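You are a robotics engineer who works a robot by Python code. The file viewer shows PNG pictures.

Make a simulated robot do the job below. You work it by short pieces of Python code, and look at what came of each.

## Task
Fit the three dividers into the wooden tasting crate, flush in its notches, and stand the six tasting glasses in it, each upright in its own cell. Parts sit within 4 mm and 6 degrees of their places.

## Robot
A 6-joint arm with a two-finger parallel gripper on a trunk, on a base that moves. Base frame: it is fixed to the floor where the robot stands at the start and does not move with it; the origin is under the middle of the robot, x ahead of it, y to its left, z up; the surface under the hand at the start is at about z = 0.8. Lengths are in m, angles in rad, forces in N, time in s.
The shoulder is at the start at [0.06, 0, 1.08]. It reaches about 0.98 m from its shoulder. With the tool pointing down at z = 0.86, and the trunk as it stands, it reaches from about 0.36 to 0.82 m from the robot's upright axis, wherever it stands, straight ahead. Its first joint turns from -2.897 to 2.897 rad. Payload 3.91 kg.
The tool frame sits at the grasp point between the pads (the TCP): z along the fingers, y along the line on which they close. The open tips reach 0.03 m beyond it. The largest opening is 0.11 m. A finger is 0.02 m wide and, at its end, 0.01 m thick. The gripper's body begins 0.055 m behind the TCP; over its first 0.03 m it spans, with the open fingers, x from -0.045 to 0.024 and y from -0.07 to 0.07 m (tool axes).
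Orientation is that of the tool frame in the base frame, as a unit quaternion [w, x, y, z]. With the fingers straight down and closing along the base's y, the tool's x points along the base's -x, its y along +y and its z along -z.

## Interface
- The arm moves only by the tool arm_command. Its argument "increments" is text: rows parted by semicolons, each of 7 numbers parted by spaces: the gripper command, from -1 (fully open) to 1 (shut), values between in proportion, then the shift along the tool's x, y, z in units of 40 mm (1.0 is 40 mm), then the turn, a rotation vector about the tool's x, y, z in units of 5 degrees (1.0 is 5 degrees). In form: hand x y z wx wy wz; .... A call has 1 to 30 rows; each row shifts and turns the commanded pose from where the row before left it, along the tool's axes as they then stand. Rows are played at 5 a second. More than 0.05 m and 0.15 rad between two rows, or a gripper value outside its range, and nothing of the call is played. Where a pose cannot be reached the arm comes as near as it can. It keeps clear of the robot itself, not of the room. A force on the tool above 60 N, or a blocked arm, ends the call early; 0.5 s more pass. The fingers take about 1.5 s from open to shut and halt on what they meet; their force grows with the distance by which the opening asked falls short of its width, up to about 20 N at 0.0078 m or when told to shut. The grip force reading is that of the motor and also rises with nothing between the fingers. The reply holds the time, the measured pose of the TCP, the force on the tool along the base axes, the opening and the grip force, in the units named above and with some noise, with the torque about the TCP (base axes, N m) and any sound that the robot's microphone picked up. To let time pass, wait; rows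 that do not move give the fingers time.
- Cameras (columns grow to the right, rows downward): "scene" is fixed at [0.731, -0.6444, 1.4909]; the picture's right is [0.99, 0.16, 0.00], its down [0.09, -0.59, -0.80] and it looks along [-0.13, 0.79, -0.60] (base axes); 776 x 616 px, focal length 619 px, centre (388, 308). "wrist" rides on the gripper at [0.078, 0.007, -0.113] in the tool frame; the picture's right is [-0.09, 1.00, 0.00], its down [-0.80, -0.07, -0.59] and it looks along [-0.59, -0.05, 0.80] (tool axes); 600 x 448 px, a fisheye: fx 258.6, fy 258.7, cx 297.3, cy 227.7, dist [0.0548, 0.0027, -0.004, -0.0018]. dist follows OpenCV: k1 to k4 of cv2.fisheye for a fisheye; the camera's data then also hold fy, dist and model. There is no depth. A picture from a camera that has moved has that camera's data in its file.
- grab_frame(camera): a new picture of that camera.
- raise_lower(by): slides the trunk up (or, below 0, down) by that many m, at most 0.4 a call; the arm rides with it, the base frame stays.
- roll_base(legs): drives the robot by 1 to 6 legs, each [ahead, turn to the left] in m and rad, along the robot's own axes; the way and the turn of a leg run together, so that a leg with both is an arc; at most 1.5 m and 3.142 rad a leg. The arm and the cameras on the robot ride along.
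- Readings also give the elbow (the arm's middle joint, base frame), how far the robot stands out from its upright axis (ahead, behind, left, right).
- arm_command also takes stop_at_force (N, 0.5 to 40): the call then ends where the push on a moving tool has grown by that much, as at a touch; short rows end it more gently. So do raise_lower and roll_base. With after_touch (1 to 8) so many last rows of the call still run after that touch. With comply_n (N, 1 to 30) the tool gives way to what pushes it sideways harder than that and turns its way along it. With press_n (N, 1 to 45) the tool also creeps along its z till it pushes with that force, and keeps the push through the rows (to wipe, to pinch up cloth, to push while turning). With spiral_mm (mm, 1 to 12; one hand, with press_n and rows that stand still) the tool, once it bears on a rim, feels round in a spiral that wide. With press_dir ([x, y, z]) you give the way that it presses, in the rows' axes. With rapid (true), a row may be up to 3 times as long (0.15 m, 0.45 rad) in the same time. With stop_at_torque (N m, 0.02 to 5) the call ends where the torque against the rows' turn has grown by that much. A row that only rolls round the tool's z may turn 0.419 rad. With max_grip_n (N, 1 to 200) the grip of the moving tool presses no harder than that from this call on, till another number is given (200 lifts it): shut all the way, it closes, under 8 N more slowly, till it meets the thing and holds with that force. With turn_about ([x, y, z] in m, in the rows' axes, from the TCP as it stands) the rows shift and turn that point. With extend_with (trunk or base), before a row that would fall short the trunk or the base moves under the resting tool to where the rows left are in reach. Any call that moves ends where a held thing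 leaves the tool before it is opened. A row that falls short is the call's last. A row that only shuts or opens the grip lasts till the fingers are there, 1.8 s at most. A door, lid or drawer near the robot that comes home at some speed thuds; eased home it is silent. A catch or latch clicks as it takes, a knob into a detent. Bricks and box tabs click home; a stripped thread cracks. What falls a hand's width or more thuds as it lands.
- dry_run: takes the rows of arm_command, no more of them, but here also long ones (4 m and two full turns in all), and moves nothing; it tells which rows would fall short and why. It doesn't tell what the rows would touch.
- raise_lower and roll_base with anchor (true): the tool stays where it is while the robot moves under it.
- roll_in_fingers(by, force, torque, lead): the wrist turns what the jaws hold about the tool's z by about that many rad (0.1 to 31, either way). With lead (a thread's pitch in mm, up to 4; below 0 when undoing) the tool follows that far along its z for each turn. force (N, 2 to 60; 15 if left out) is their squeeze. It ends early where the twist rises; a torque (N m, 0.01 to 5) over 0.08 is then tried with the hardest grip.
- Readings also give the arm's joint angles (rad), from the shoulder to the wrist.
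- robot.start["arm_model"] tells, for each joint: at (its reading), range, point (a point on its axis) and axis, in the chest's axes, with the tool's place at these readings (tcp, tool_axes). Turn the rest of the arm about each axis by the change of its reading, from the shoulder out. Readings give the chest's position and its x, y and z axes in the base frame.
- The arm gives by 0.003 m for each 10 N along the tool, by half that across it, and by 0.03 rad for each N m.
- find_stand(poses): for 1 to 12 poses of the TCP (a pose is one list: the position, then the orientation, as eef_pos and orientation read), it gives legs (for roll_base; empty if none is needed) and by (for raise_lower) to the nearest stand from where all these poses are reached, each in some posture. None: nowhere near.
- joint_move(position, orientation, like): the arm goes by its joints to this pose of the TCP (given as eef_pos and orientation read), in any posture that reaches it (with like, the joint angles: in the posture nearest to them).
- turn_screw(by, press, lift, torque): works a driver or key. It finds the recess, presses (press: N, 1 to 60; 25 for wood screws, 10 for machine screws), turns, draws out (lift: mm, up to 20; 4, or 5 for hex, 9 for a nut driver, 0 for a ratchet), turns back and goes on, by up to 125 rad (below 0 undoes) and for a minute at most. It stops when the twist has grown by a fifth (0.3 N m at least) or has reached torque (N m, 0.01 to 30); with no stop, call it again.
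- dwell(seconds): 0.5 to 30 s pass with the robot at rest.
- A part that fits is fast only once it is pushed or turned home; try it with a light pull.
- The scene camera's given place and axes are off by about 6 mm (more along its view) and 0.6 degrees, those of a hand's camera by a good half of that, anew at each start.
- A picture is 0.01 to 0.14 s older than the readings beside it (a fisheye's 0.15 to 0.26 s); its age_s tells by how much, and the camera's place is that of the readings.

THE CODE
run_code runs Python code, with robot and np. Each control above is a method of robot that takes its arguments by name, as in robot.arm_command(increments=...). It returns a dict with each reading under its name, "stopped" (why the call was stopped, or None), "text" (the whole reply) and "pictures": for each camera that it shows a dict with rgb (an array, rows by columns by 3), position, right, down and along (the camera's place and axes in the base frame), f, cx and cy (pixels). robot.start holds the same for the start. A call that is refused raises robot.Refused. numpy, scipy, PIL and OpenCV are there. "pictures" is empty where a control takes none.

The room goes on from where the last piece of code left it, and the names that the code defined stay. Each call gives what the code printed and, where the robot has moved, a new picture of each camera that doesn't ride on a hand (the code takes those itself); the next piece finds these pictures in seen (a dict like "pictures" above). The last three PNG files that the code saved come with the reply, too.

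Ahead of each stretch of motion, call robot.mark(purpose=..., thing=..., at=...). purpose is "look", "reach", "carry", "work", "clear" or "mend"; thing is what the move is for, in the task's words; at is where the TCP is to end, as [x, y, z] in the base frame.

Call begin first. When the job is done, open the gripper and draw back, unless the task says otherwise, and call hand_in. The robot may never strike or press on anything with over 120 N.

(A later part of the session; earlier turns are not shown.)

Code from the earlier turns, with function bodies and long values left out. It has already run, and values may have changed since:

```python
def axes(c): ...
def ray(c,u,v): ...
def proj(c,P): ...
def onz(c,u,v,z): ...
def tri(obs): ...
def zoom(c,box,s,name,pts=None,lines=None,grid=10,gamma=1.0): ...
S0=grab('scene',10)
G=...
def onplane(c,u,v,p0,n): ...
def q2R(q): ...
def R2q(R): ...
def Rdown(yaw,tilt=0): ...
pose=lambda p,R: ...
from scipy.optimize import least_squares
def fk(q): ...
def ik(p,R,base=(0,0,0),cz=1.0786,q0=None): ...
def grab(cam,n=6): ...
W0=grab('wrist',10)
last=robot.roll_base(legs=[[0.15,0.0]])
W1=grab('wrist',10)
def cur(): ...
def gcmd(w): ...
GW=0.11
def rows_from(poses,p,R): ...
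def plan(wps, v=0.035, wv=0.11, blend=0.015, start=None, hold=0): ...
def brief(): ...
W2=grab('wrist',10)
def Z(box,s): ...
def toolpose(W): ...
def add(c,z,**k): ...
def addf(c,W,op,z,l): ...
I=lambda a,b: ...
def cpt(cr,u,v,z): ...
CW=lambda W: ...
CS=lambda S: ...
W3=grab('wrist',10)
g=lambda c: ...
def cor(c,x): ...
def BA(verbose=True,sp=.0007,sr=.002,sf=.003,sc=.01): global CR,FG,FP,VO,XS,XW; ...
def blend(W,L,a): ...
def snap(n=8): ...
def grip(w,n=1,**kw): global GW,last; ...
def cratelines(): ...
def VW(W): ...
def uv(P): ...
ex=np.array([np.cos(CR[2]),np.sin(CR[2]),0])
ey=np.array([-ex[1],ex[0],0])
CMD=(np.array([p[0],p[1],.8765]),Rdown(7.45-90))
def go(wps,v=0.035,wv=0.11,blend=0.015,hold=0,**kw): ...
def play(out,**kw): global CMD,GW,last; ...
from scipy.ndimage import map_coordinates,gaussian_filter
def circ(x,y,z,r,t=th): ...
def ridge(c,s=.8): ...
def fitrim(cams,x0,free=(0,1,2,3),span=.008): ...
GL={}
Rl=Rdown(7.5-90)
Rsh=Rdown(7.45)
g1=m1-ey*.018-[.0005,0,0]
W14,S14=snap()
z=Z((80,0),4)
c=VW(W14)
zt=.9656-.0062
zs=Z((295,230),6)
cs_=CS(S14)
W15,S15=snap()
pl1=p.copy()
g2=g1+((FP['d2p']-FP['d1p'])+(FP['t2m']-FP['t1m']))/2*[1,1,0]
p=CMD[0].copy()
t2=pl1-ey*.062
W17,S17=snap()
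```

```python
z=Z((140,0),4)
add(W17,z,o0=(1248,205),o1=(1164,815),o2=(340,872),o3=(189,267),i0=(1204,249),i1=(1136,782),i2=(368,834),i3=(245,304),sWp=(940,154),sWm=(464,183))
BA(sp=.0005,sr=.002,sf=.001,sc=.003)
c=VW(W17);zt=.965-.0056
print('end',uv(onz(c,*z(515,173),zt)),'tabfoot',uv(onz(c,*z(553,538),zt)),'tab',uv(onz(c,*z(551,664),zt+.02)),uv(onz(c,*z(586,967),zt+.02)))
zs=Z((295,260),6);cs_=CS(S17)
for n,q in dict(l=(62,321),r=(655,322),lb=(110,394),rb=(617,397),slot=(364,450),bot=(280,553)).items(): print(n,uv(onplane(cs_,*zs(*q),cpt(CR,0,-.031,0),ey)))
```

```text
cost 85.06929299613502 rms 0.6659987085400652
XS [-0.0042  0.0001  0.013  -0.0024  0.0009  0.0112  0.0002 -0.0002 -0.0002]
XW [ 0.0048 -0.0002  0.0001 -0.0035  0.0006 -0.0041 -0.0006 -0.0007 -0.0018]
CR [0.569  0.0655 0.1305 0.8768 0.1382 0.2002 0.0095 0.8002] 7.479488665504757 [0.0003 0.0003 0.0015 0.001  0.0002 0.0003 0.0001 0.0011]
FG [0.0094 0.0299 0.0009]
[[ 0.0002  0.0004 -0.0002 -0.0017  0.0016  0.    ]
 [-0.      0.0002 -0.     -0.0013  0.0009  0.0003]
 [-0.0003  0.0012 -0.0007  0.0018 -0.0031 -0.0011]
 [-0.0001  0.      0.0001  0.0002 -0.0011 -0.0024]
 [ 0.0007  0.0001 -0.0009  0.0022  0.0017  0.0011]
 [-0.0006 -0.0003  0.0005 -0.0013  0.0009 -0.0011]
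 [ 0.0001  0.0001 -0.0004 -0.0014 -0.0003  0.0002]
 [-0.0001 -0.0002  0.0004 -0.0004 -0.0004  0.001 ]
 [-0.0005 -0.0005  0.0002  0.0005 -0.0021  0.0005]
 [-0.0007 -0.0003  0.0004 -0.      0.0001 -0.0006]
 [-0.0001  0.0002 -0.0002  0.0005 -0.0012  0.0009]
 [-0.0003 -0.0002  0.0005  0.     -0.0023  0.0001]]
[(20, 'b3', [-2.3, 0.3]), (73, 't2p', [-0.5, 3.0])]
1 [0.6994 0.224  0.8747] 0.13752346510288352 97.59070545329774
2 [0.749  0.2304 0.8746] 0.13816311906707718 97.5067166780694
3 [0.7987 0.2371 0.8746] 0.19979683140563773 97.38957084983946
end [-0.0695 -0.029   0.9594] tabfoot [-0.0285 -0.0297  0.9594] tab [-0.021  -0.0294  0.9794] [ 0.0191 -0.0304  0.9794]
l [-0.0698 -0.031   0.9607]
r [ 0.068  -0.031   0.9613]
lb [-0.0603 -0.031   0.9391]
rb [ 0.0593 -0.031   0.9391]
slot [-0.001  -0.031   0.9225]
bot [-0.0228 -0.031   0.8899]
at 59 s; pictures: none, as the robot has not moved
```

```python
p=CMD[0]+ex*.0011-ey*.0012
robot.mark(purpose='work',thing='second short divider',at=[float(p[0]),float(p[1]),0.881])
go([([p[0],p[1],0.957],None,None),([p[0],p[1],0.876],None,None)],v=0.004,blend=.002,hold=2,stop_at_force=8)
W18,S18=snap();print(toolpose(W18)[0])
zoom(CW(W18),(120,0,490,280),3.5,'a.png')
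zoom(CS(S18),(295,280,425,420),7,'b.png')
for k in 'EF':
    P=onz(CS(S0),*G[k][0],.9532);GL[k]=fitrim([CS(S0)],[P[0],P[1],.9532,.0237],free=(0,1))[0];print(k,GL[k])
for k in 'ABCD':
    cams={'A':[VW(W1),VW(W2)],'B':[VW(W0),VW(W1)],'C':[VW(W1),VW(W3)],'D':[VW(W1),VW(W2),VW(W3)]}[k]
    print(k,fitrim(cams,GL[k],span=.002),fitrim([CS(S0)],[*GL[k][:2],.9535,.0237],free=(0,1))[0]);GL[k]=fitrim(cams+[CS(S0)],GL[k],span=.002)[0];print('  ',GL[k])
t2=np.linspace(0,2*np.pi,25)
zoom(CS(S0),(280,390,400,530),7,'c.png',lines=[circ(*GL['A'][:2],z_,r_,t2) for z_,r_ in [(.9535,.0237),(.92,.0265),(.8,.024)]],gamma=.7)
```

```text
t 64.8 p [0.5916 0.0374 0.8814] ypr [ 7.34 -0.11 -0.12] F [0.8, 0.1, 1.0] T [0.0, 0.0, -0.01] open 0.0037 grip 20.4 stop stopped in row 24: the force on the tool changed by as much as was asked; the commanded pose now lies on the row's line, as far along as the tool got
   > joints allow a turn about the tool's z of: [2.967, -2.967]
   > stopped in row 24: the force on the tool changed by as much as was asked; the commanded pose now lies on the row's line, as far along as the tool got
   err mm [0.8386 0.9948 0.    ]
[0.5915 0.0372 0.8817]
E [0.8751 0.1082 0.9532 0.0237]
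F [ 0.9834 -0.1301  0.9532  0.0237]
A (array([ 0.5817, -0.1562,  0.9532,  0.0236]), np.float64(1.4828245322448883)) [ 0.5815 -0.1563  0.9535  0.0237]
   [ 0.5816 -0.1562  0.9533  0.0236]
B (array([0.4908, 0.2229, 0.9536, 0.0236]), np.float64(1.4974825981352924)) [0.4909 0.2223 0.9535 0.0237]
   [0.4908 0.2231 0.9531 0.0237]
C (array([0.5944, 0.2476, 0.9537, 0.0236]), np.float64(1.535252070673113)) [0.5944 0.2473 0.9535 0.0237]
   [0.5944 0.2475 0.9535 0.0236]
D (array([0.7182, 0.3554, 0.9533, 0.0239]), np.float64(1.550656234718717)) [0.7182 0.3534 0.9535 0.0237]
   [0.7181 0.3554 0.953  0.0238]
at 65 s; pictures: scene, a.png, b.png, c.png
```

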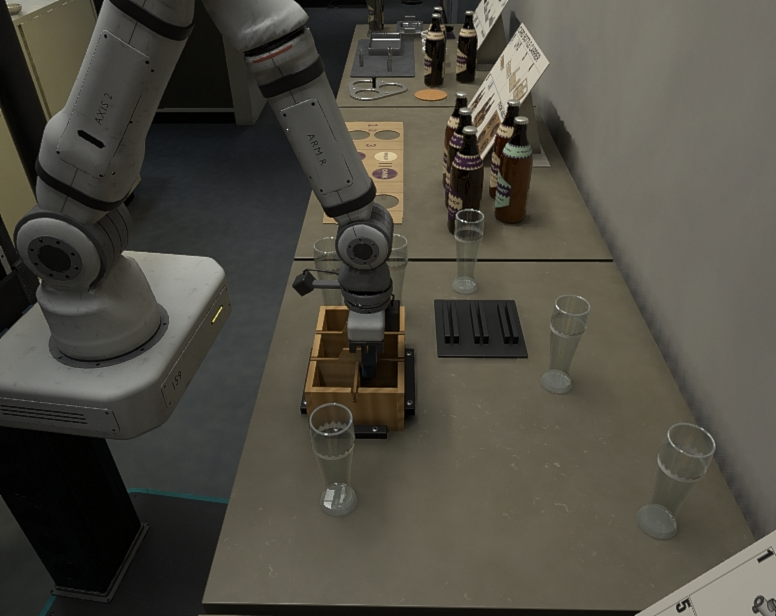

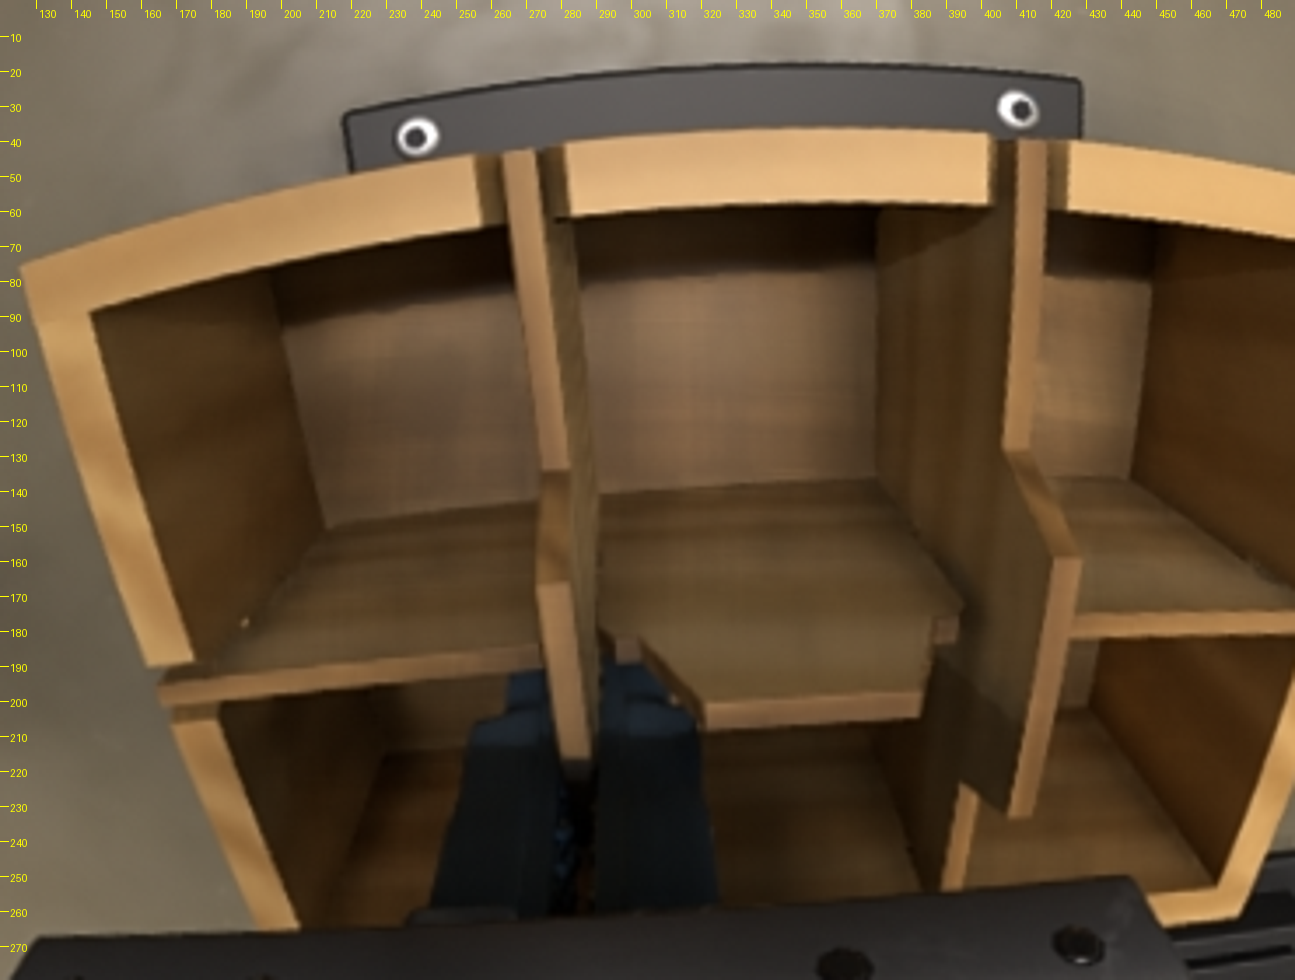

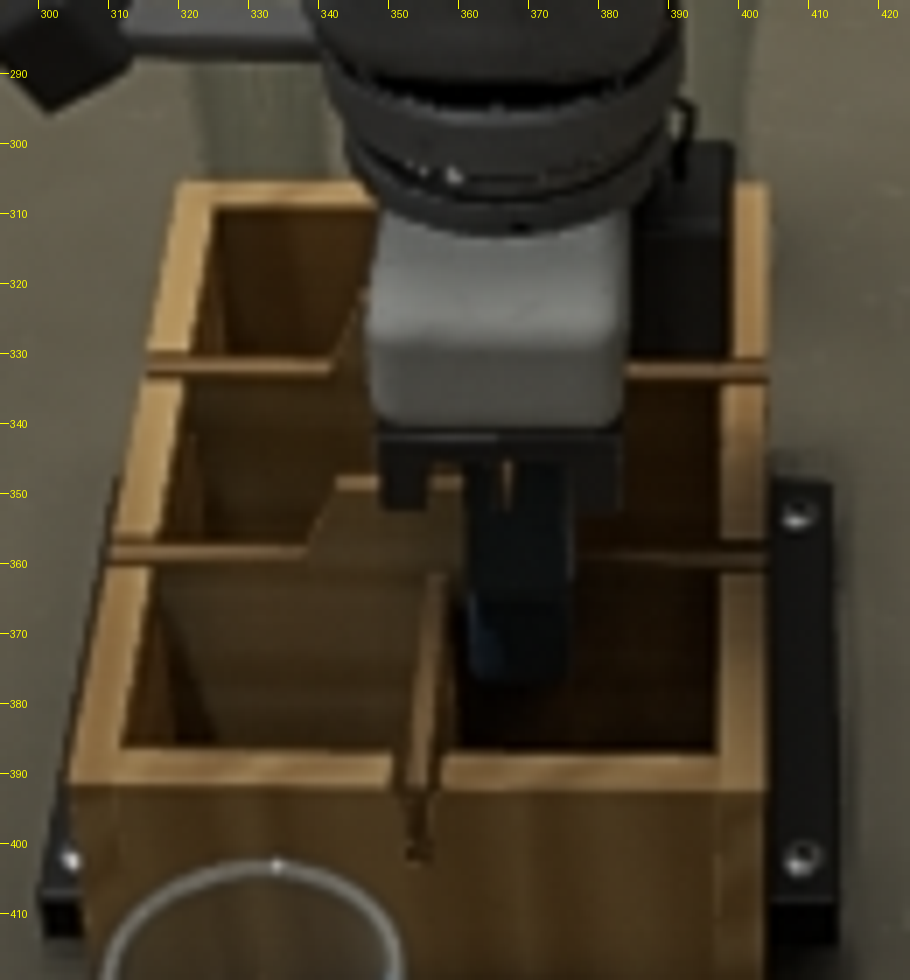

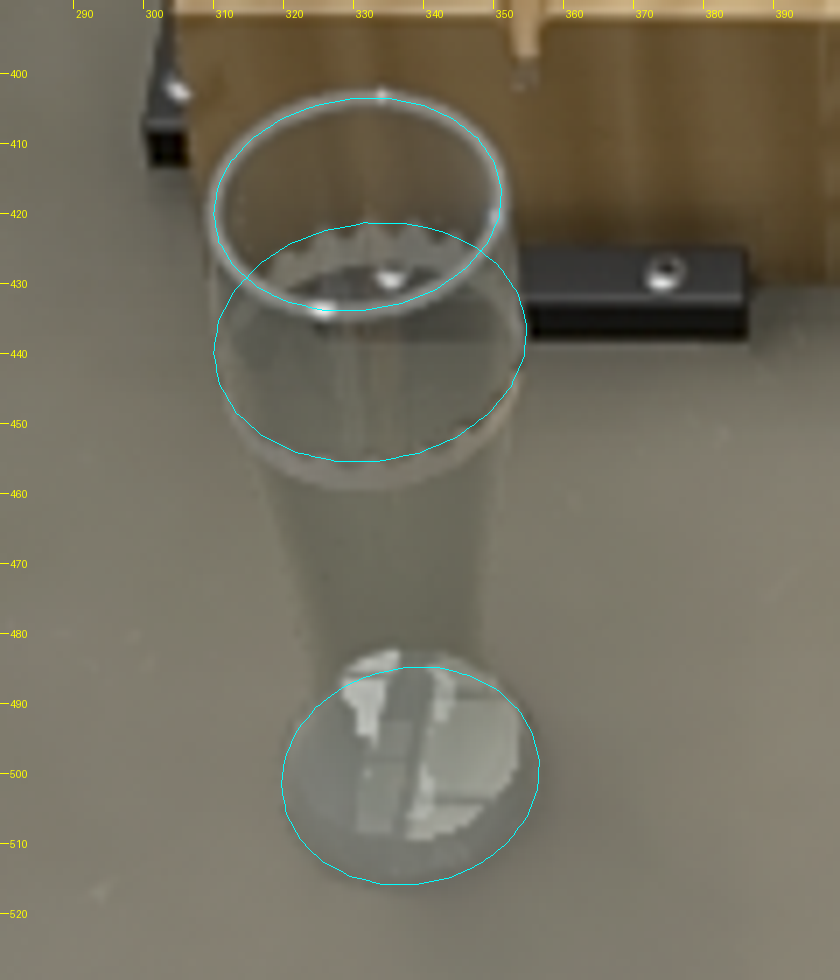

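```python
BASE=(.1537,-.0006,0)
RF=Rdown(-9.5,-18);gF=np.array([*GL['F'][:2],.923])-RF[:,2]*.009
cell=lambda a,b,z:cpt(CR,a*.0308,b*.0618,z)
RFp=Rdown(1.5,-18)
for n,P,R in [('g',gF,RF),('pre',gF-RF[:,2]*.085,RF),('up',gF+[-.02,0,.13],RF),('over',cell(1,-1,1.06),RFp),('in',cell(1,-1,.94),RFp)]:
    print(n,P,*ik(P,R,BASE))
p=CMD[0].copy()
wps=[([p[0],p[1],1.01],None,None),(gF-RF[:,2]*.095,RF,0.08),(gF,None,None)]
GW_=GW;GW=.026;o,a,b,_=plan(wps,v=.032,blend=.018,start=CMD,hold=2);GW=GW_
d=robot.dry_run(increments=rows_from(o,a,b));print(len(o),d['text'])
q=np.array(last['joint angles'])
for P,R,g_ in o[::3]:
    q,e=ik(P,R,BASE,q0=q);print(P,q,round(e,4))
```

```text
g [ 0.9806 -0.1296  0.9316] [ 0.1667  1.0368  0.      0.9739  0.0003  0.8169 -0.001 ] 5.318024612153122e-10
pre [ 0.9547 -0.1253  1.0124] [ 0.1667  0.8699  0.      1.0764  0.0003  0.8812 -0.001 ] 8.628633170543844e-13
up [ 0.9606 -0.1296  1.0616] [ 0.1714  0.8565  0.      0.9666  0.002   1.0045 -0.0064] 1.797930746325823e-10
over [0.6075 0.0082 1.06  ] [-0.0217 -0.0098  0.      2.3293  0.0028  0.508  -0.0066] 2.1829502486937812e-14
in [0.6075 0.0082 0.94  ] [-0.0217  0.2648  0.      2.444   0.0117  0.1188 -0.0157] 1.024013672280101e-08
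24 every row is in reach
[0.5908 0.0364 0.8919] [-0.0979  0.438   0.      2.3153  0.      0.3884 -0.032 ] 0.0
[0.5909 0.0363 0.9754] [-0.0977  0.2402  0.      2.2761 -0.      0.6252 -0.0321] 0.0
[0.6453 0.012  1.0118] [-0.0309  0.2557  0.      2.1171 -0.0051  0.7214 -0.0508] 0.0
[ 0.7313 -0.0264  1.0146] [ 0.0484  0.3975  0.      1.8911 -0.0049  0.7304 -0.0604] 0.0
[ 0.8173 -0.0648  1.0175] [ 0.1055  0.552   0.      1.6291 -0.0014  0.763  -0.0498] 0.0
[ 0.9033 -0.1032  1.0203] [ 0.1477  0.7305  0.      1.31    0.0007  0.8289 -0.0224] 0.0
[ 0.9642 -0.1269  0.9827] [ 0.1667  0.9275  0.      1.0477  0.0003  0.8524 -0.001 ] 0.0
[ 0.9806 -0.1296  0.9316] [ 0.1667  1.0368  0.      0.9739  0.0003  0.8169 -0.001 ] 0.0
at 65 s; pictures: scene
```

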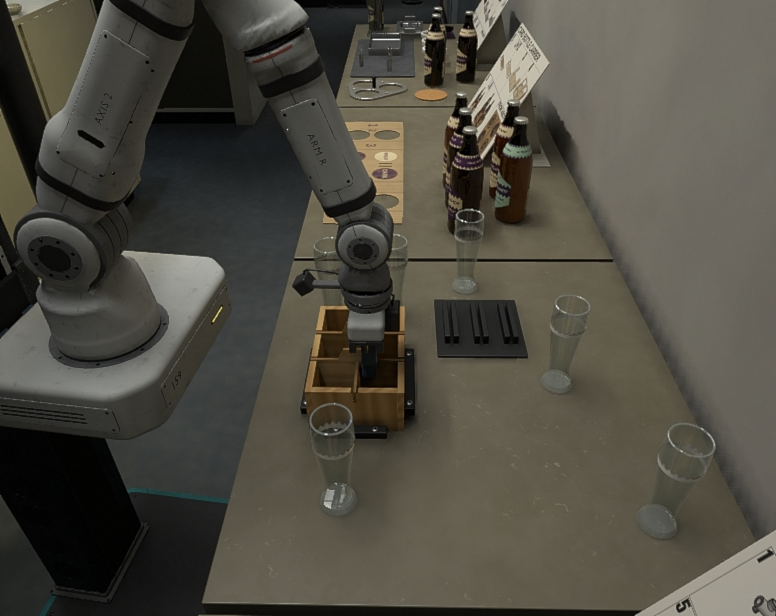

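```python
RF=Rdown(-9.5,-12);RFp=Rdown(1.3,-12);gF=np.array([*GL['F'][:2],.923])-RF[:,2]*.009
print(ik(gF,RF,BASE),ik(gF+[0,0,.05],RF,BASE),ik(cell(1,-1,.94),RFp,BASE))
p=CMD[0].copy()
wps=[([p[0],p[1],1.01],None,None),(gF-RF[:,2]*.095,RF,0.08),(gF,None,None)]
GW_=GW;GW=.026;o,a,b,_=plan(wps,v=.03,blend=.018,start=CMD,hold=2);GW=GW_
d=robot.dry_run(increments=rows_from(o,a,b));print(d['text']);assert 'every row' in d['text']
robot.mark(purpose='clear',thing='second short divider',at=[float(p[0]),float(p[1]),0.98])
grip(0.026)
robot.mark(purpose='reach',thing='tasting glass',at=[float(x) for x in gF])
go(wps,v=.03,blend=.018,hold=2)
Wg,Sg=snap();pt,Rt=toolpose(Wg)
x,s=fitrim([CW(Wg)],GL['F'],free=(0,1),span=.005);print(x,s,Rt.T@(np.r_[x[:2],.923]-pt))
zoom(CW(Wg),(140,40,440,280),4,'a.png',lines=[circ(*x,t2),circ(*x[:2],.8,.024,t2)])
```

```text
(array([ 0.1666,  1.1109,  0.    ,  0.8065,  0.0002,  1.0148, -0.0008]), np.float64(6.815215456408854e-12)) (array([ 0.1666,  1.0665,  0.    ,  0.7591,  0.0002,  1.1067, -0.0008]), np.float64(8.286857689541351e-11)) (array([-0.0224,  0.2841,  0.    ,  2.382 ,  0.0002,  0.2661, -0.0004]), np.float64(1.2539885742809934e-11))
every row is in reach
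t 65.5 p [0.5916 0.0374 0.8811] ypr [ 7.34 -0.11 -0.12] F [0.3, -0.9, 0.6] T [-0.02, 0.01, 0.02] open 0.0257 grip 0.0 stop None
   > mean force: [0.1, -0.25, 0.06]
   > joints allow a turn about the tool's z of: [2.967, -2.967]
t 70.8 p [ 0.981  -0.1292  0.9325] ypr [ -9.48 -12.08   0.2 ] F [0.1, 0.1, -0.1] T [-0.02, -0.01, 0.02] open 0.0788 grip 0.1 stop None
   > mean force: [-0.17, 0.04, -0.34]
   > joints allow a turn about the tool's z of: [2.967, -2.967]
   err mm [-0.5207  0.575   0.6967]
[ 0.9838 -0.1289  0.9532  0.0237] 0.3675859115481304 [-0.0006  0.0009  0.0101]
at 71 s; pictures: scene, a.png
```

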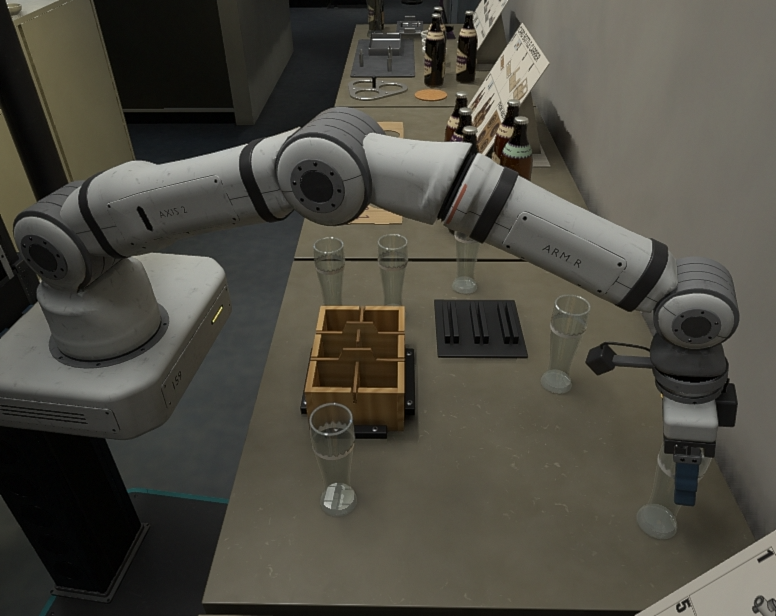

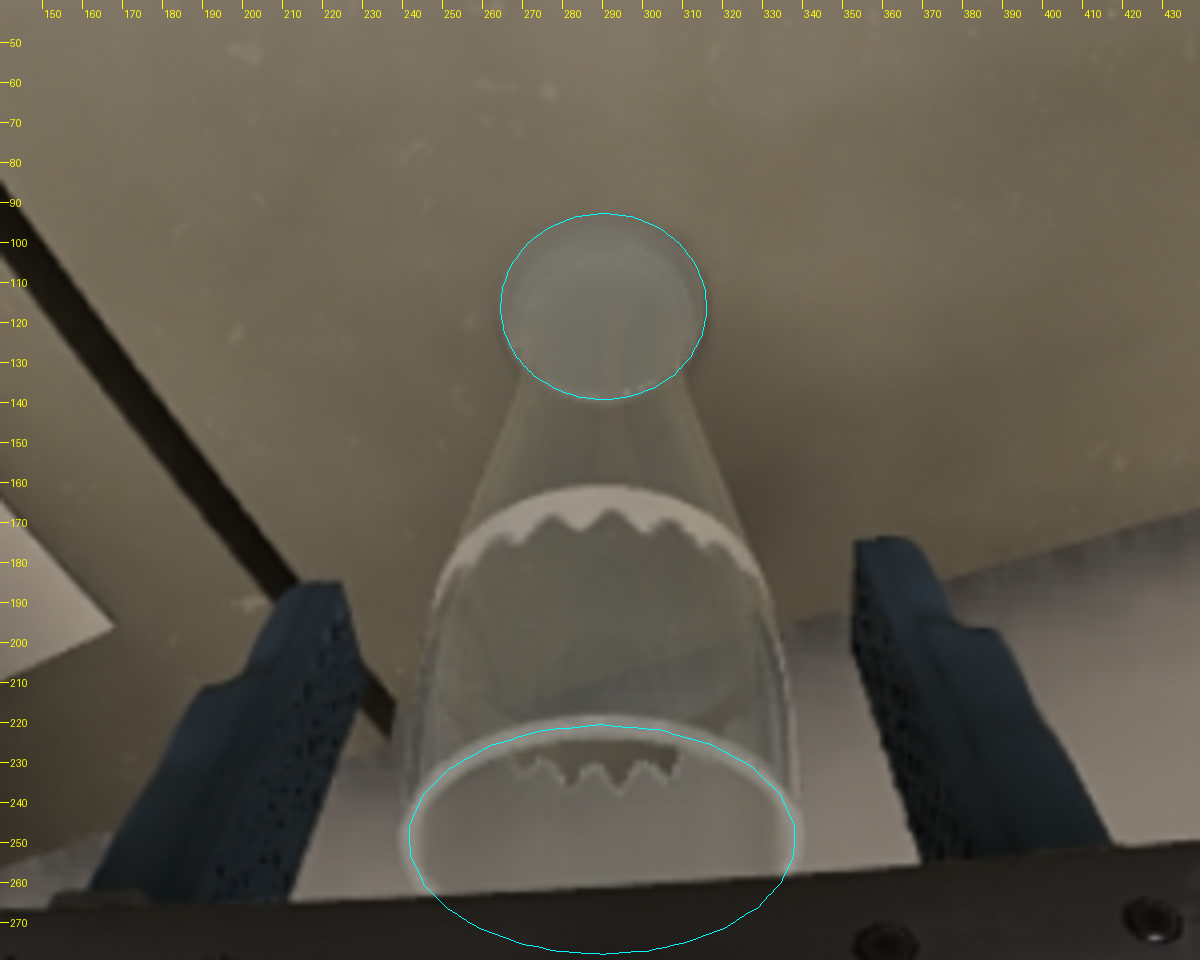

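```python
offb=Rt.T@(np.r_[x[:2],.8]-pt);offb[1]=0;offr=Rt.T@(x[:3]-pt);offr[1]=0
grip(0,2,max_grip_n=12)
assert .045<last['opening']<.058
tg=cell(1,-1,.807)-RFp@offb;print(tg)
robot.mark(purpose='carry',thing='tasting glass',at=[float(a) for a in tg])
p=CMD[0].copy()
go([(p+[0,0,.03],None,None),(p+[-.08,.03,.12],None,None),(tg+[0,0,.135],RFp,None),(tg+[0,0,.103],None,None)],v=.026,blend=.012,hold=2)
Wh,Sh=snap();ph,Rh=toolpose(Wh);b=ph+Rh@offb;r_=ph+Rh@offr;print(uv(b),uv(r_))
zoom(CW(Wh),(160,20,480,280),4,'a.png',lines=cratelines()+[circ(*r_,.0237,t2),circ(*b,.024,t2)])
zoom(CS(Sh),(295,240,425,420),6,'b.png',lines=[circ(*b,.024,t2)])
```

```text
t 73.4 p [ 0.9811 -0.1294  0.9323] ypr [ -9.47 -12.09   0.08] F [-0.6, -0.5, 0.5] T [0.02, -0.01, -0.01] open 0.0501 grip 11.8 stop None
   > mean force: [0.06, 0.04, 0.01]
   > joints allow a turn about the tool's z of: [2.967, -2.967]
[0.605  0.0081 0.9397]
t 78.3 p [0.6049 0.0099 1.0435] ypr [  1.05 -12.17  -0.11] F [-0.5, 0.4, -1.5] T [-0.01, -0.02, -0.03] open 0.0501 grip 11.3 stop None
   > mean force: [0.07, 0.18, -1.26]
   > joints allow a turn about the tool's z of: [2.967, -2.967]
   err mm [-0.1064  1.765   0.7862]
[ 0.0313 -0.0603  0.9106] [ 0.0311 -0.0599  1.0638]
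at 78 s; pictures: scene, a.png, b.png
```

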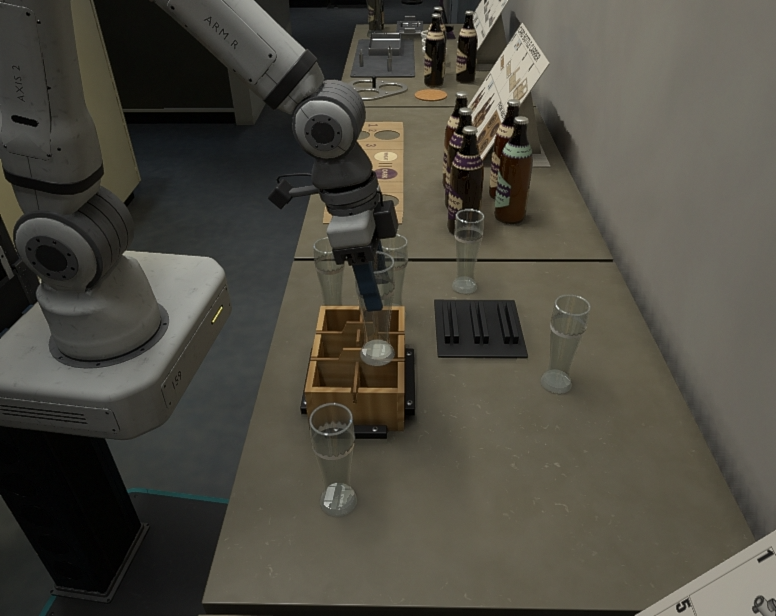

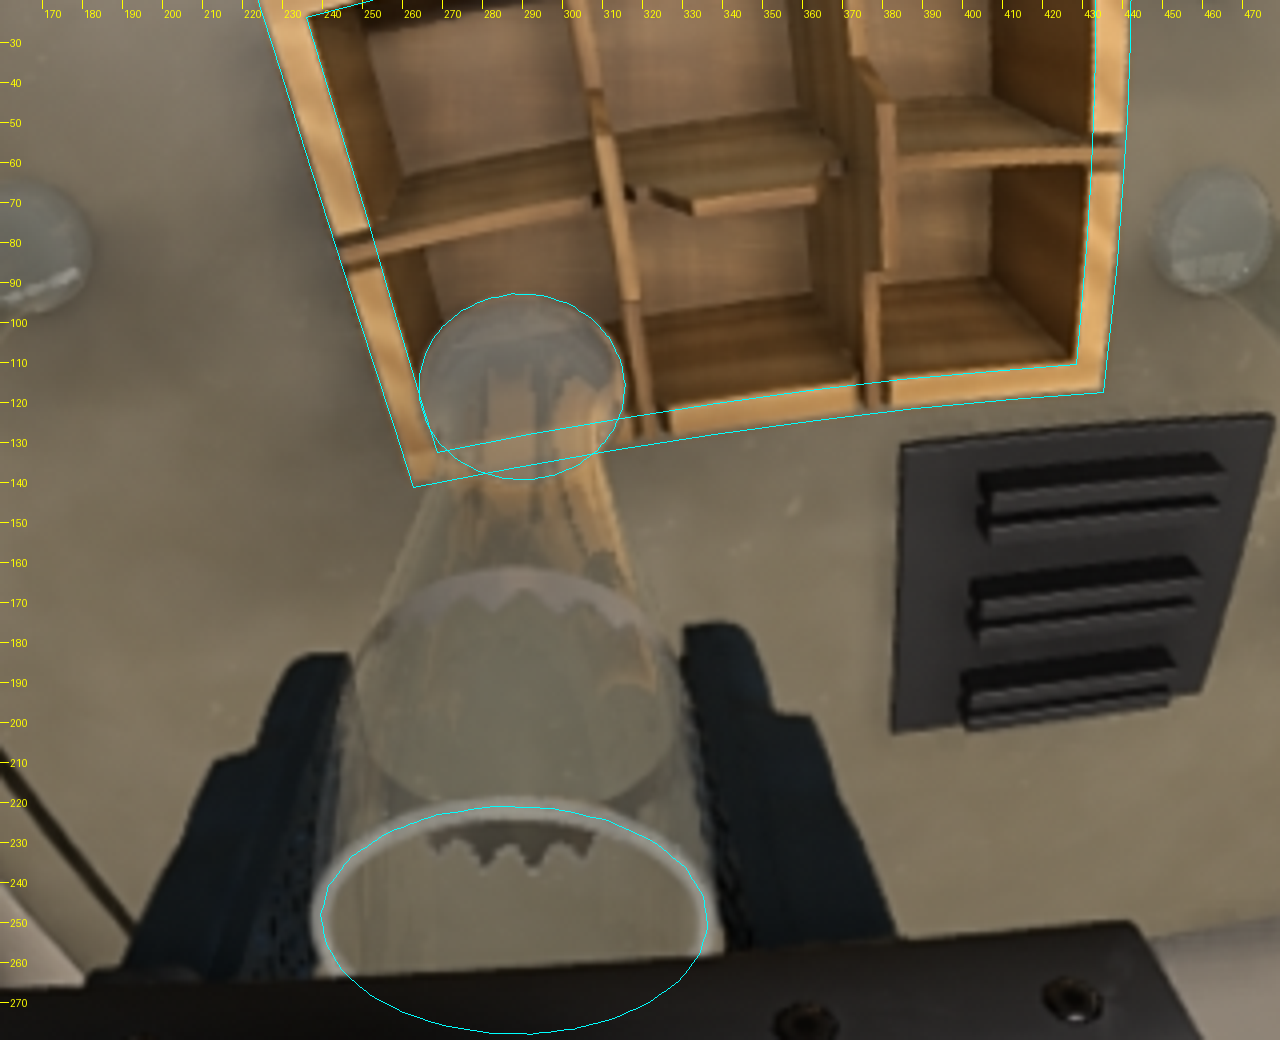

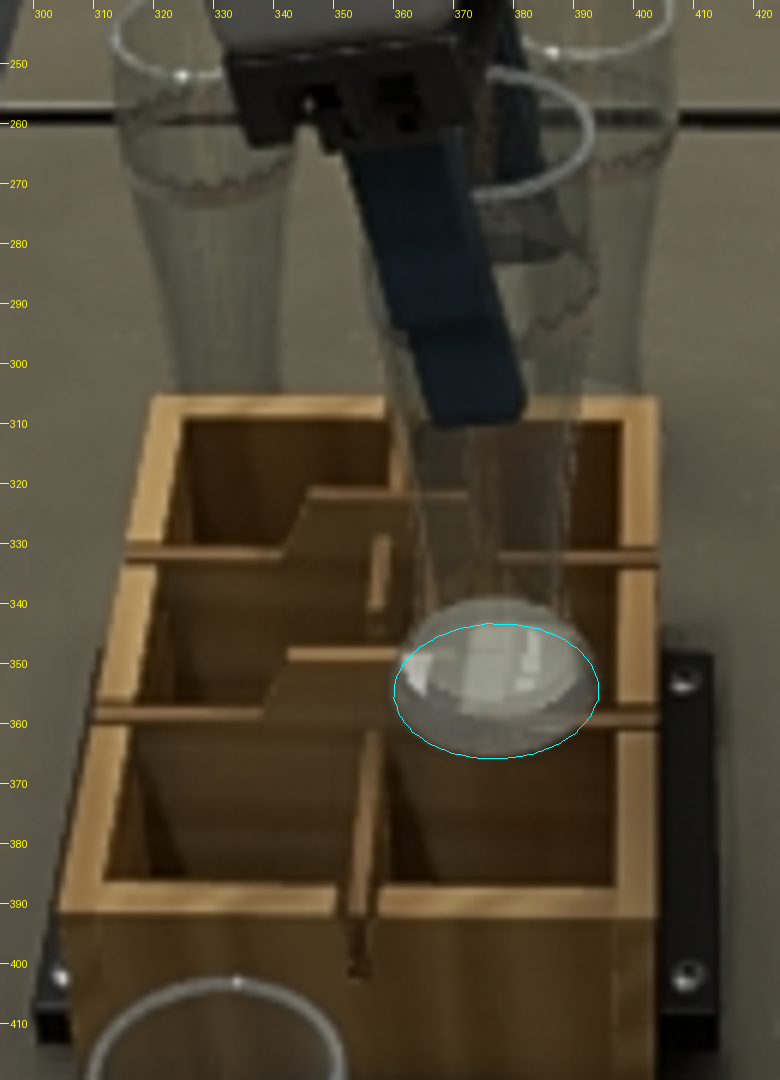

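```python
def lower(a,b_,zfloor):
    d=cell(a,b_,0)-b;d[2]=0;assert np.linalg.norm(d)<.005
    p=CMD[0]+d;dz=zfloor-b[2]
    go([(p+[0,0,-.008],None,None),(p+[0,0,dz],None,None)],v=.005,blend=.002,hold=2,stop_at_force=4)
lower(1,-1,.803)
Wl,Sl=snap();pl,Rl_=toolpose(Wl);print(uv(pl+Rl_@offb))
zoom(CW(Wl),(120,0,480,280),3.5,'a.png',lines=cratelines())
zoom(CS(Sl),(295,240,425,420),6,'b.png')
```

```text
t 83.6 p [0.6071 0.0061 0.941 ] ypr [  1.05 -12.17  -0.11] F [-0.2, -1.0, -1.8] T [-0.02, 0.0, 0.01] open 0.0502 grip 12.0 stop stopped in row 24: the force on the tool changed by as much as was asked; the commanded pose now lies on the row's line, as far along as the tool got
   > joints allow a turn about the tool's z of: [2.967, -2.967]
   > stopped in row 24: the force on the tool changed by as much as was asked; the commanded pose now lies on the row's line, as far along as the tool got
   err mm [ 2.3861 -0.4634  0.    ]
[ 0.0326 -0.0642  0.8081]
at 84 s; pictures: scene, a.png, b.png
```

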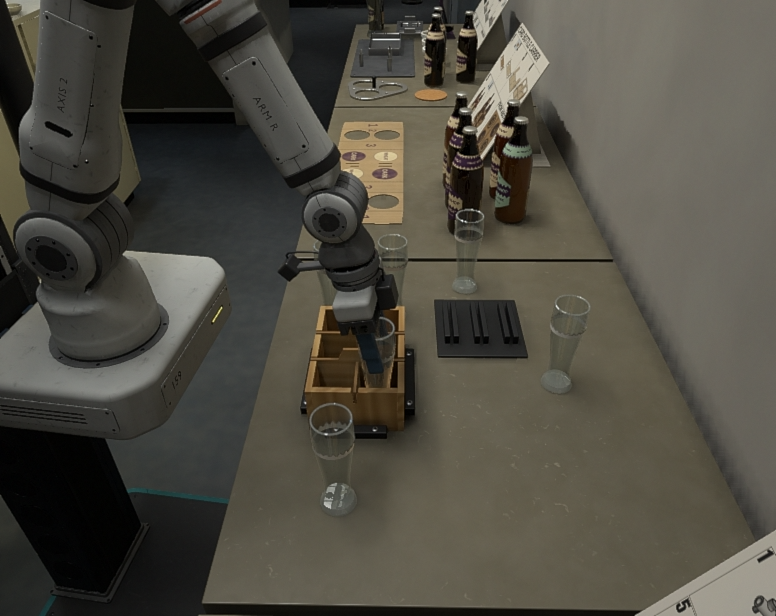

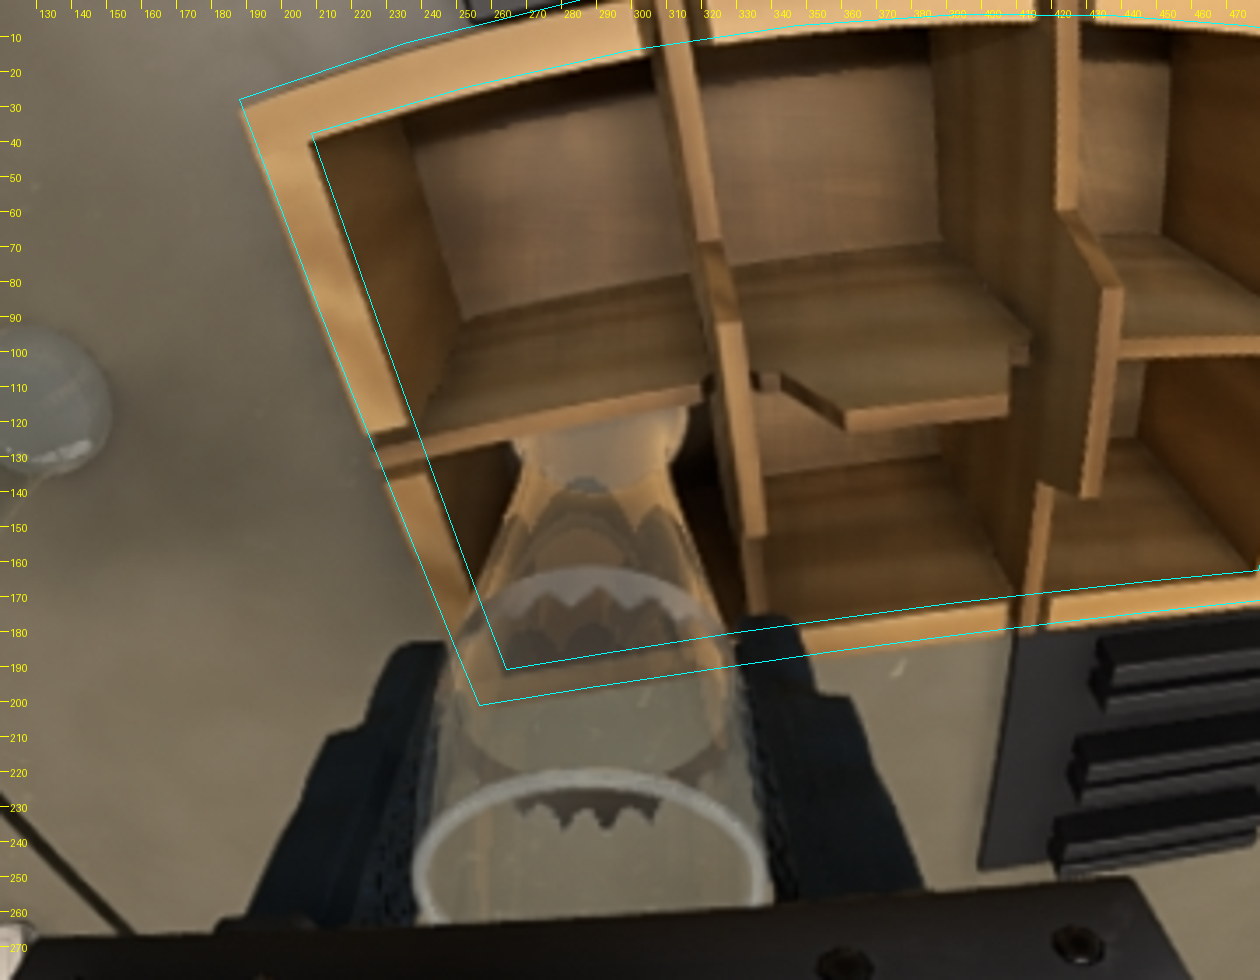

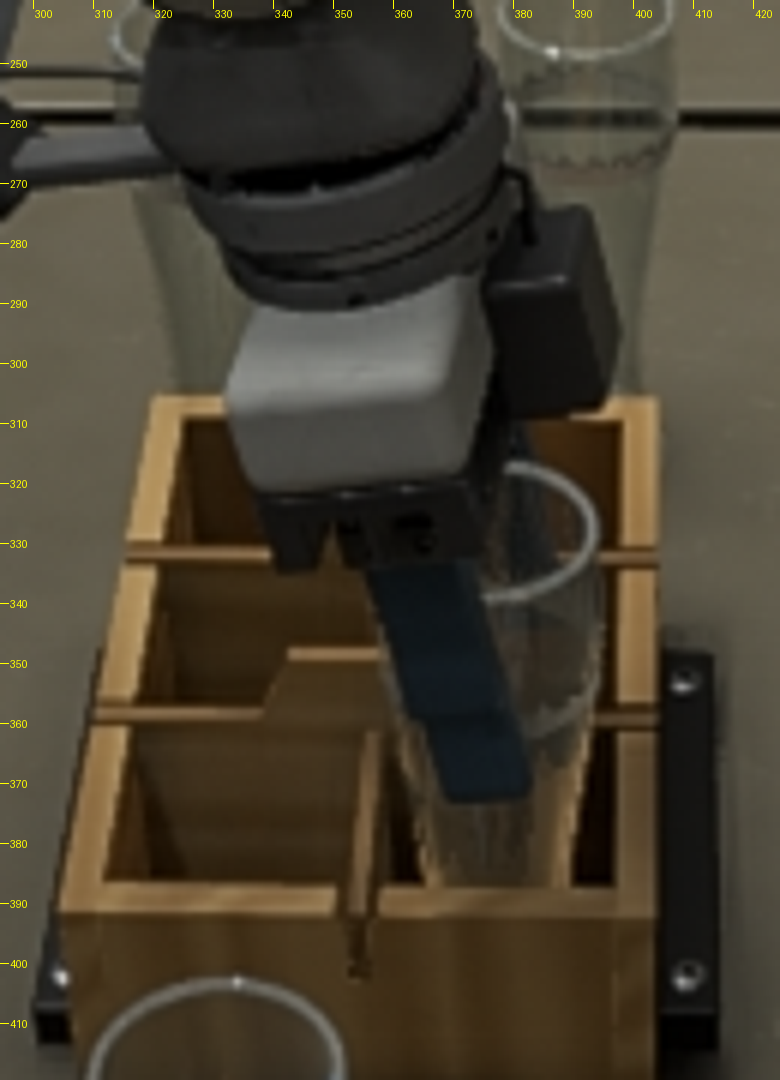

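```python
def edgepts():
    P=[];D=[]
    for t in(0,CR[6]):
        w,l=CR[4]/2-t,CR[5]/2-t
        for s in(-1,1):
            for v in np.arange(-l+.003,l-.002,.003):
                if abs(abs(v)-.031)>.008:P.append(cpt(CR,s*w,v,CR[3]));D.append(ey)
            for u in np.arange(-w+.003,w-.002,.003):
                if abs(u)>.008:P.append(cpt(CR,u,s*l,CR[3]));D.append(ex)
    return np.array(P),np.array(D)
def locate(W):
    # small pose correction of this wrist view, from the crate's rim edges
    c0=CW(W);im=gaussian_filter(W['rgb'][...,0].astype(float),.7);P,D=edgepts();x=np.zeros(6);rgb=W['rgb'].astype(float);wood=(rgb[...,0]-rgb[...,2])
    for R_ in(3.5,2.0,1.5):
        c=cor(c0,x);a=proj(c,P);d=proj(c,P+D*.001)-a;n=np.c_[-d[:,1],d[:,0]];n/=np.linalg.norm(n,axis=1)[:,None]
        s=np.arange(-R_,R_+.01,.1);Q=a[:,None]+s[None,:,None]*n[:,None]
        f=lambda Q,im=im:map_coordinates(im,[Q[...,1],Q[...,0]],order=3,mode='nearest')
        g=np.abs(f(Q+.5*n[:,None])-f(Q-.5*n[:,None]));k=g.argmax(1);T=a+s[k][:,None]*n
        ok=(g.max(1)>12)&(k>0)&(k<len(s)-1)&(a[:,1]>3)&(a[:,1]<250)&~((a[:,0]>200)&(a[:,0]<375)&(a[:,1]>160))&~((a[:,0]>255)&(a[:,0]<325)&(a[:,1]>90))&(np.maximum(f(T+2*n,wood),f(T-2*n,wood))>55)
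        r=least_squares(lambda x:np.r_[((proj(cor(c0,x),P[ok])-T[ok])*n[ok]).sum(1)/.7,x[:3]/.001,x[3:]/.002],x,loss='soft_l1',x_scale=.001);x=r.x
    print('   locate',ok.sum(),x,np.median(np.abs(r.fun))*.7)
    return cor(c0,x),toolpose(cor(W,x))
for W in(Wh,Wl):
    c,(pp,RR)=locate(W);print(uv(pp+RR@offb),uv(pp+RR@offr))
r_=pp+RR@offr;x,s=fitrim([CS(Sl)],[*r_,.0237],free=(0,1),span=.003);print(uv(x),s)
zoom(c,(120,0,480,280),3.5,'a.png',lines=cratelines()+[circ(*(pp+RR@offb),.024,t2)])
```

```text
locate 223 [ 0.      0.001  -0.0013 -0.0019  0.0005 -0.0006] 0.10057547782959488
[ 0.0315 -0.0603  0.9124] [ 0.031  -0.0598  1.0656]
   locate 237 [ 0.0006 -0.0015 -0.0008 -0.0009 -0.0006 -0.0004] 0.1987193072501314
[ 0.0312 -0.0636  0.8076] [ 0.0308 -0.0629  0.9608]
[ 0.0304 -0.0629  0.9608] 0.42718246867675713
at 84 s; pictures: a.png
```

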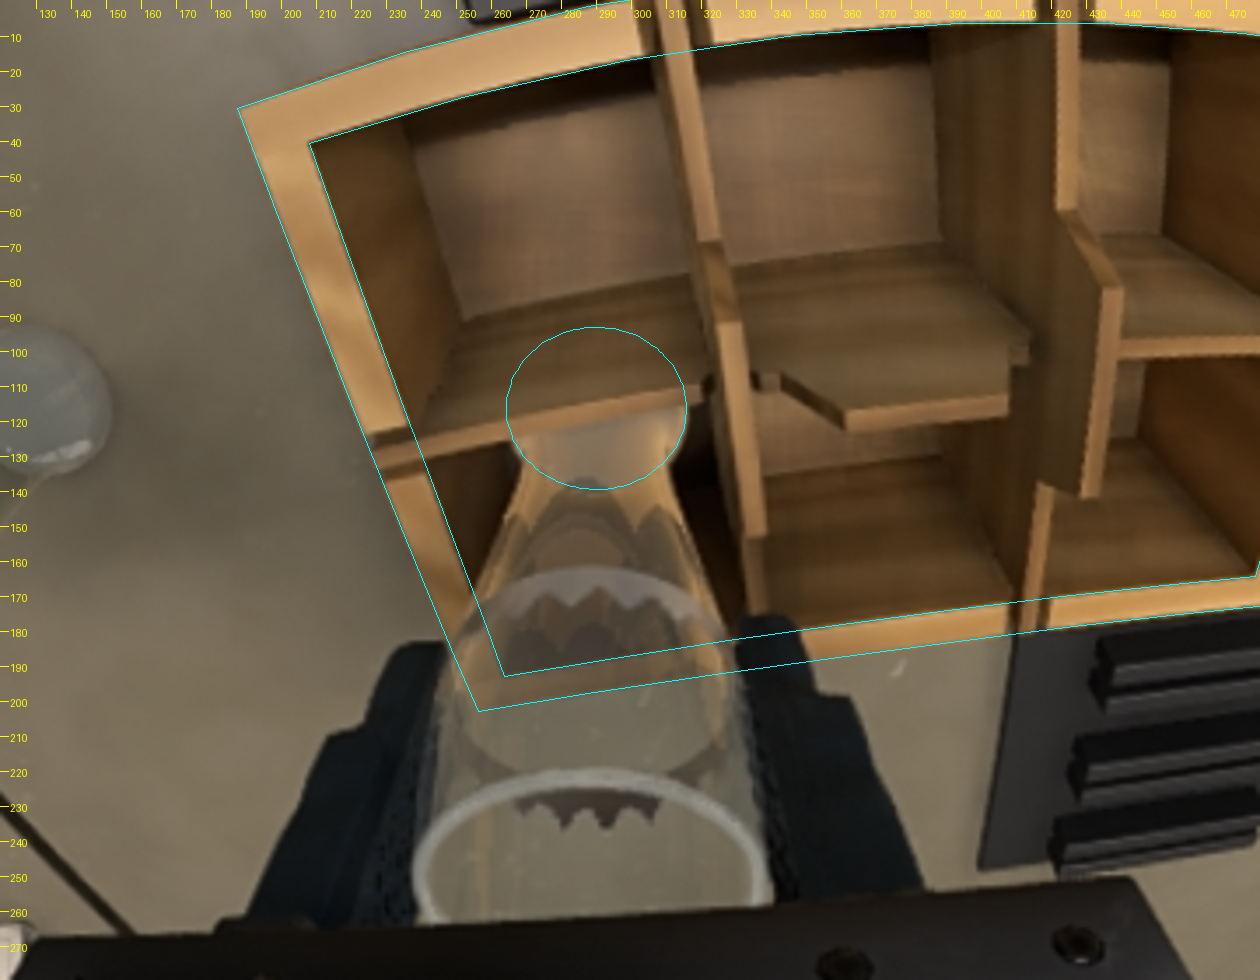

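```python
RD=Rdown(7.5-45)
def fetch(k,R=RD):
    global Wg,Sg,offb,offr
    p=CMD[0].copy();gp=np.r_[GL[k][:2],.933]-[.0005,0,0]
    robot.mark(purpose='clear',thing='tasting glass',at=[float(p[0]),float(p[1]),1.02])
    grip(0.068); assert last['opening']>.062
    robot.mark(purpose='reach',thing='tasting glass',at=[float(a) for a in gp])
    go([([p[0],p[1],1.035],None,None),([gp[0],gp[1],1.03],R,0.078),(gp,None,None)],v=.024,wv=.12,blend=.014,hold=2)
    assert not last['stopped']
    Wg,Sg=snap();pt,Rt=toolpose(Wg)
    x,s=fitrim([CW(Wg)],[*GL[k][:2],.9533,.0237],free=(0,1),span=.005);print(x,s,Rt.T@(np.r_[x[:2],.923]-pt))
    offb=Rt.T@(np.r_[x[:2],.8]-pt);offr=Rt.T@(x[:3]-pt)
    zoom(CW(Wg),(140,40,440,280),3,'a.png',lines=[circ(*x,t2),circ(*x[:2],.8,.024,t2)],grid=0)
    assert np.abs(offr[:2]).max()<.003 and s>.2
    offb[1]=0;offr[1]=0
def bring(a,b_,zc,zh,R=RD,via=None):
    global Wh,Sh,b,tg
    grip(0,2,max_grip_n=12);assert .046<last['opening']<.056
    tg=cell(a,b_,.808)-R@offb-[.0007,0,0]
    robot.mark(purpose='carry',thing='tasting glass',at=[float(x) for x in tg])
    p=CMD[0].copy()
    go([([p[0],p[1],zc],None,None)]+([] if via is None else [(via,None,None)])+[([tg[0],tg[1],zc],R,None),([tg[0],tg[1],zh],None,None)],v=.028,blend=.013,hold=2)
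    Wh,Sh=snap();c,(ph,Rh)=locate(Wh);b=ph+Rh@offb;r_=ph+Rh@offr;print('foot',uv(b),'rim',uv(r_))
    zoom(c,(120,0,480,280),3.5,'b.png',lines=cratelines()+[circ(*r_,.0237,t2),circ(*b,.024,t2)],grid=0)
    zoom(CS(Sh),(295,220,425,420),5,'c.png',lines=[circ(*b,.024,t2)],grid=0)
fetch('A')
x,s=fitrim([CS(Sg)],[*cell(1,-1,.9613),.0237],free=(0,1),span=.005);print('first glass',uv(x),s)
bring(-1,-1,1.075,1.043,via=cpt(CR,-.0335,-.13,1.075))
```

```text
t 84.7 p [0.6049 0.0061 0.9405] ypr [  0.95 -12.17  -0.22] F [0.0, -0.7, 0.5] T [0.04, 0.02, 0.01] open 0.0681 grip 0.0 stop None
   > mean force: [-0.01, -0.35, -0.29]
   > joints allow a turn about the tool's z of: [2.967, -2.967]
t 88.8 p [ 0.5829 -0.1564  0.9325] ypr [-37.34  -0.18   0.18] F [0.1, 0.0, -0.4] T [0.02, 0.01, 0.0] open 0.0772 grip 0.0 stop None
   > mean force: [0.03, 0.05, -0.26]
   > joints allow a turn about the tool's z of: [2.618, -3.142]
   err mm [ 1.8298 -0.1851 -0.5   ]
[ 0.5822 -0.1555  0.9533  0.0237] 0.5244693849957252 [0.001  0.0002 0.0092]
first glass [ 0.0304 -0.0637  0.9613] 0.922743444682617
t 90.4 p [ 0.5832 -0.1565  0.9325] ypr [-37.34  -0.18   0.18] F [0.4, 0.2, 1.1] T [-0.03, 0.04, 0.0] open 0.0508 grip 12.1 stop None
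   > mean force: [0.14, 0.07, -0.08]
   > joints allow a turn about the tool's z of: [2.618, -3.142]
t 94.0 p [ 0.5473 -0.0008  1.0415] ypr [-37.34  -0.18   0.18] F [0.0, -0.7, -1.1] T [-0.01, -0.02, -0.01] open 0.0508 grip 12.2 stop None
   > mean force: [-0.05, 0.68, -1.6]
   > joints allow a turn about the tool's z of: [2.269, -3.665]
   err mm [ 0.4166 -0.1103 -1.5   ]
   locate 211 [ 0.0006  0.0003 -0.0006 -0.0003  0.0014 -0.0012] 0.09974040367058154
foot [-0.03   -0.061   0.9096] rim [-0.0307 -0.0613  1.0629]
at 94 s; pictures: scene, a.png, b.png, c.png
```

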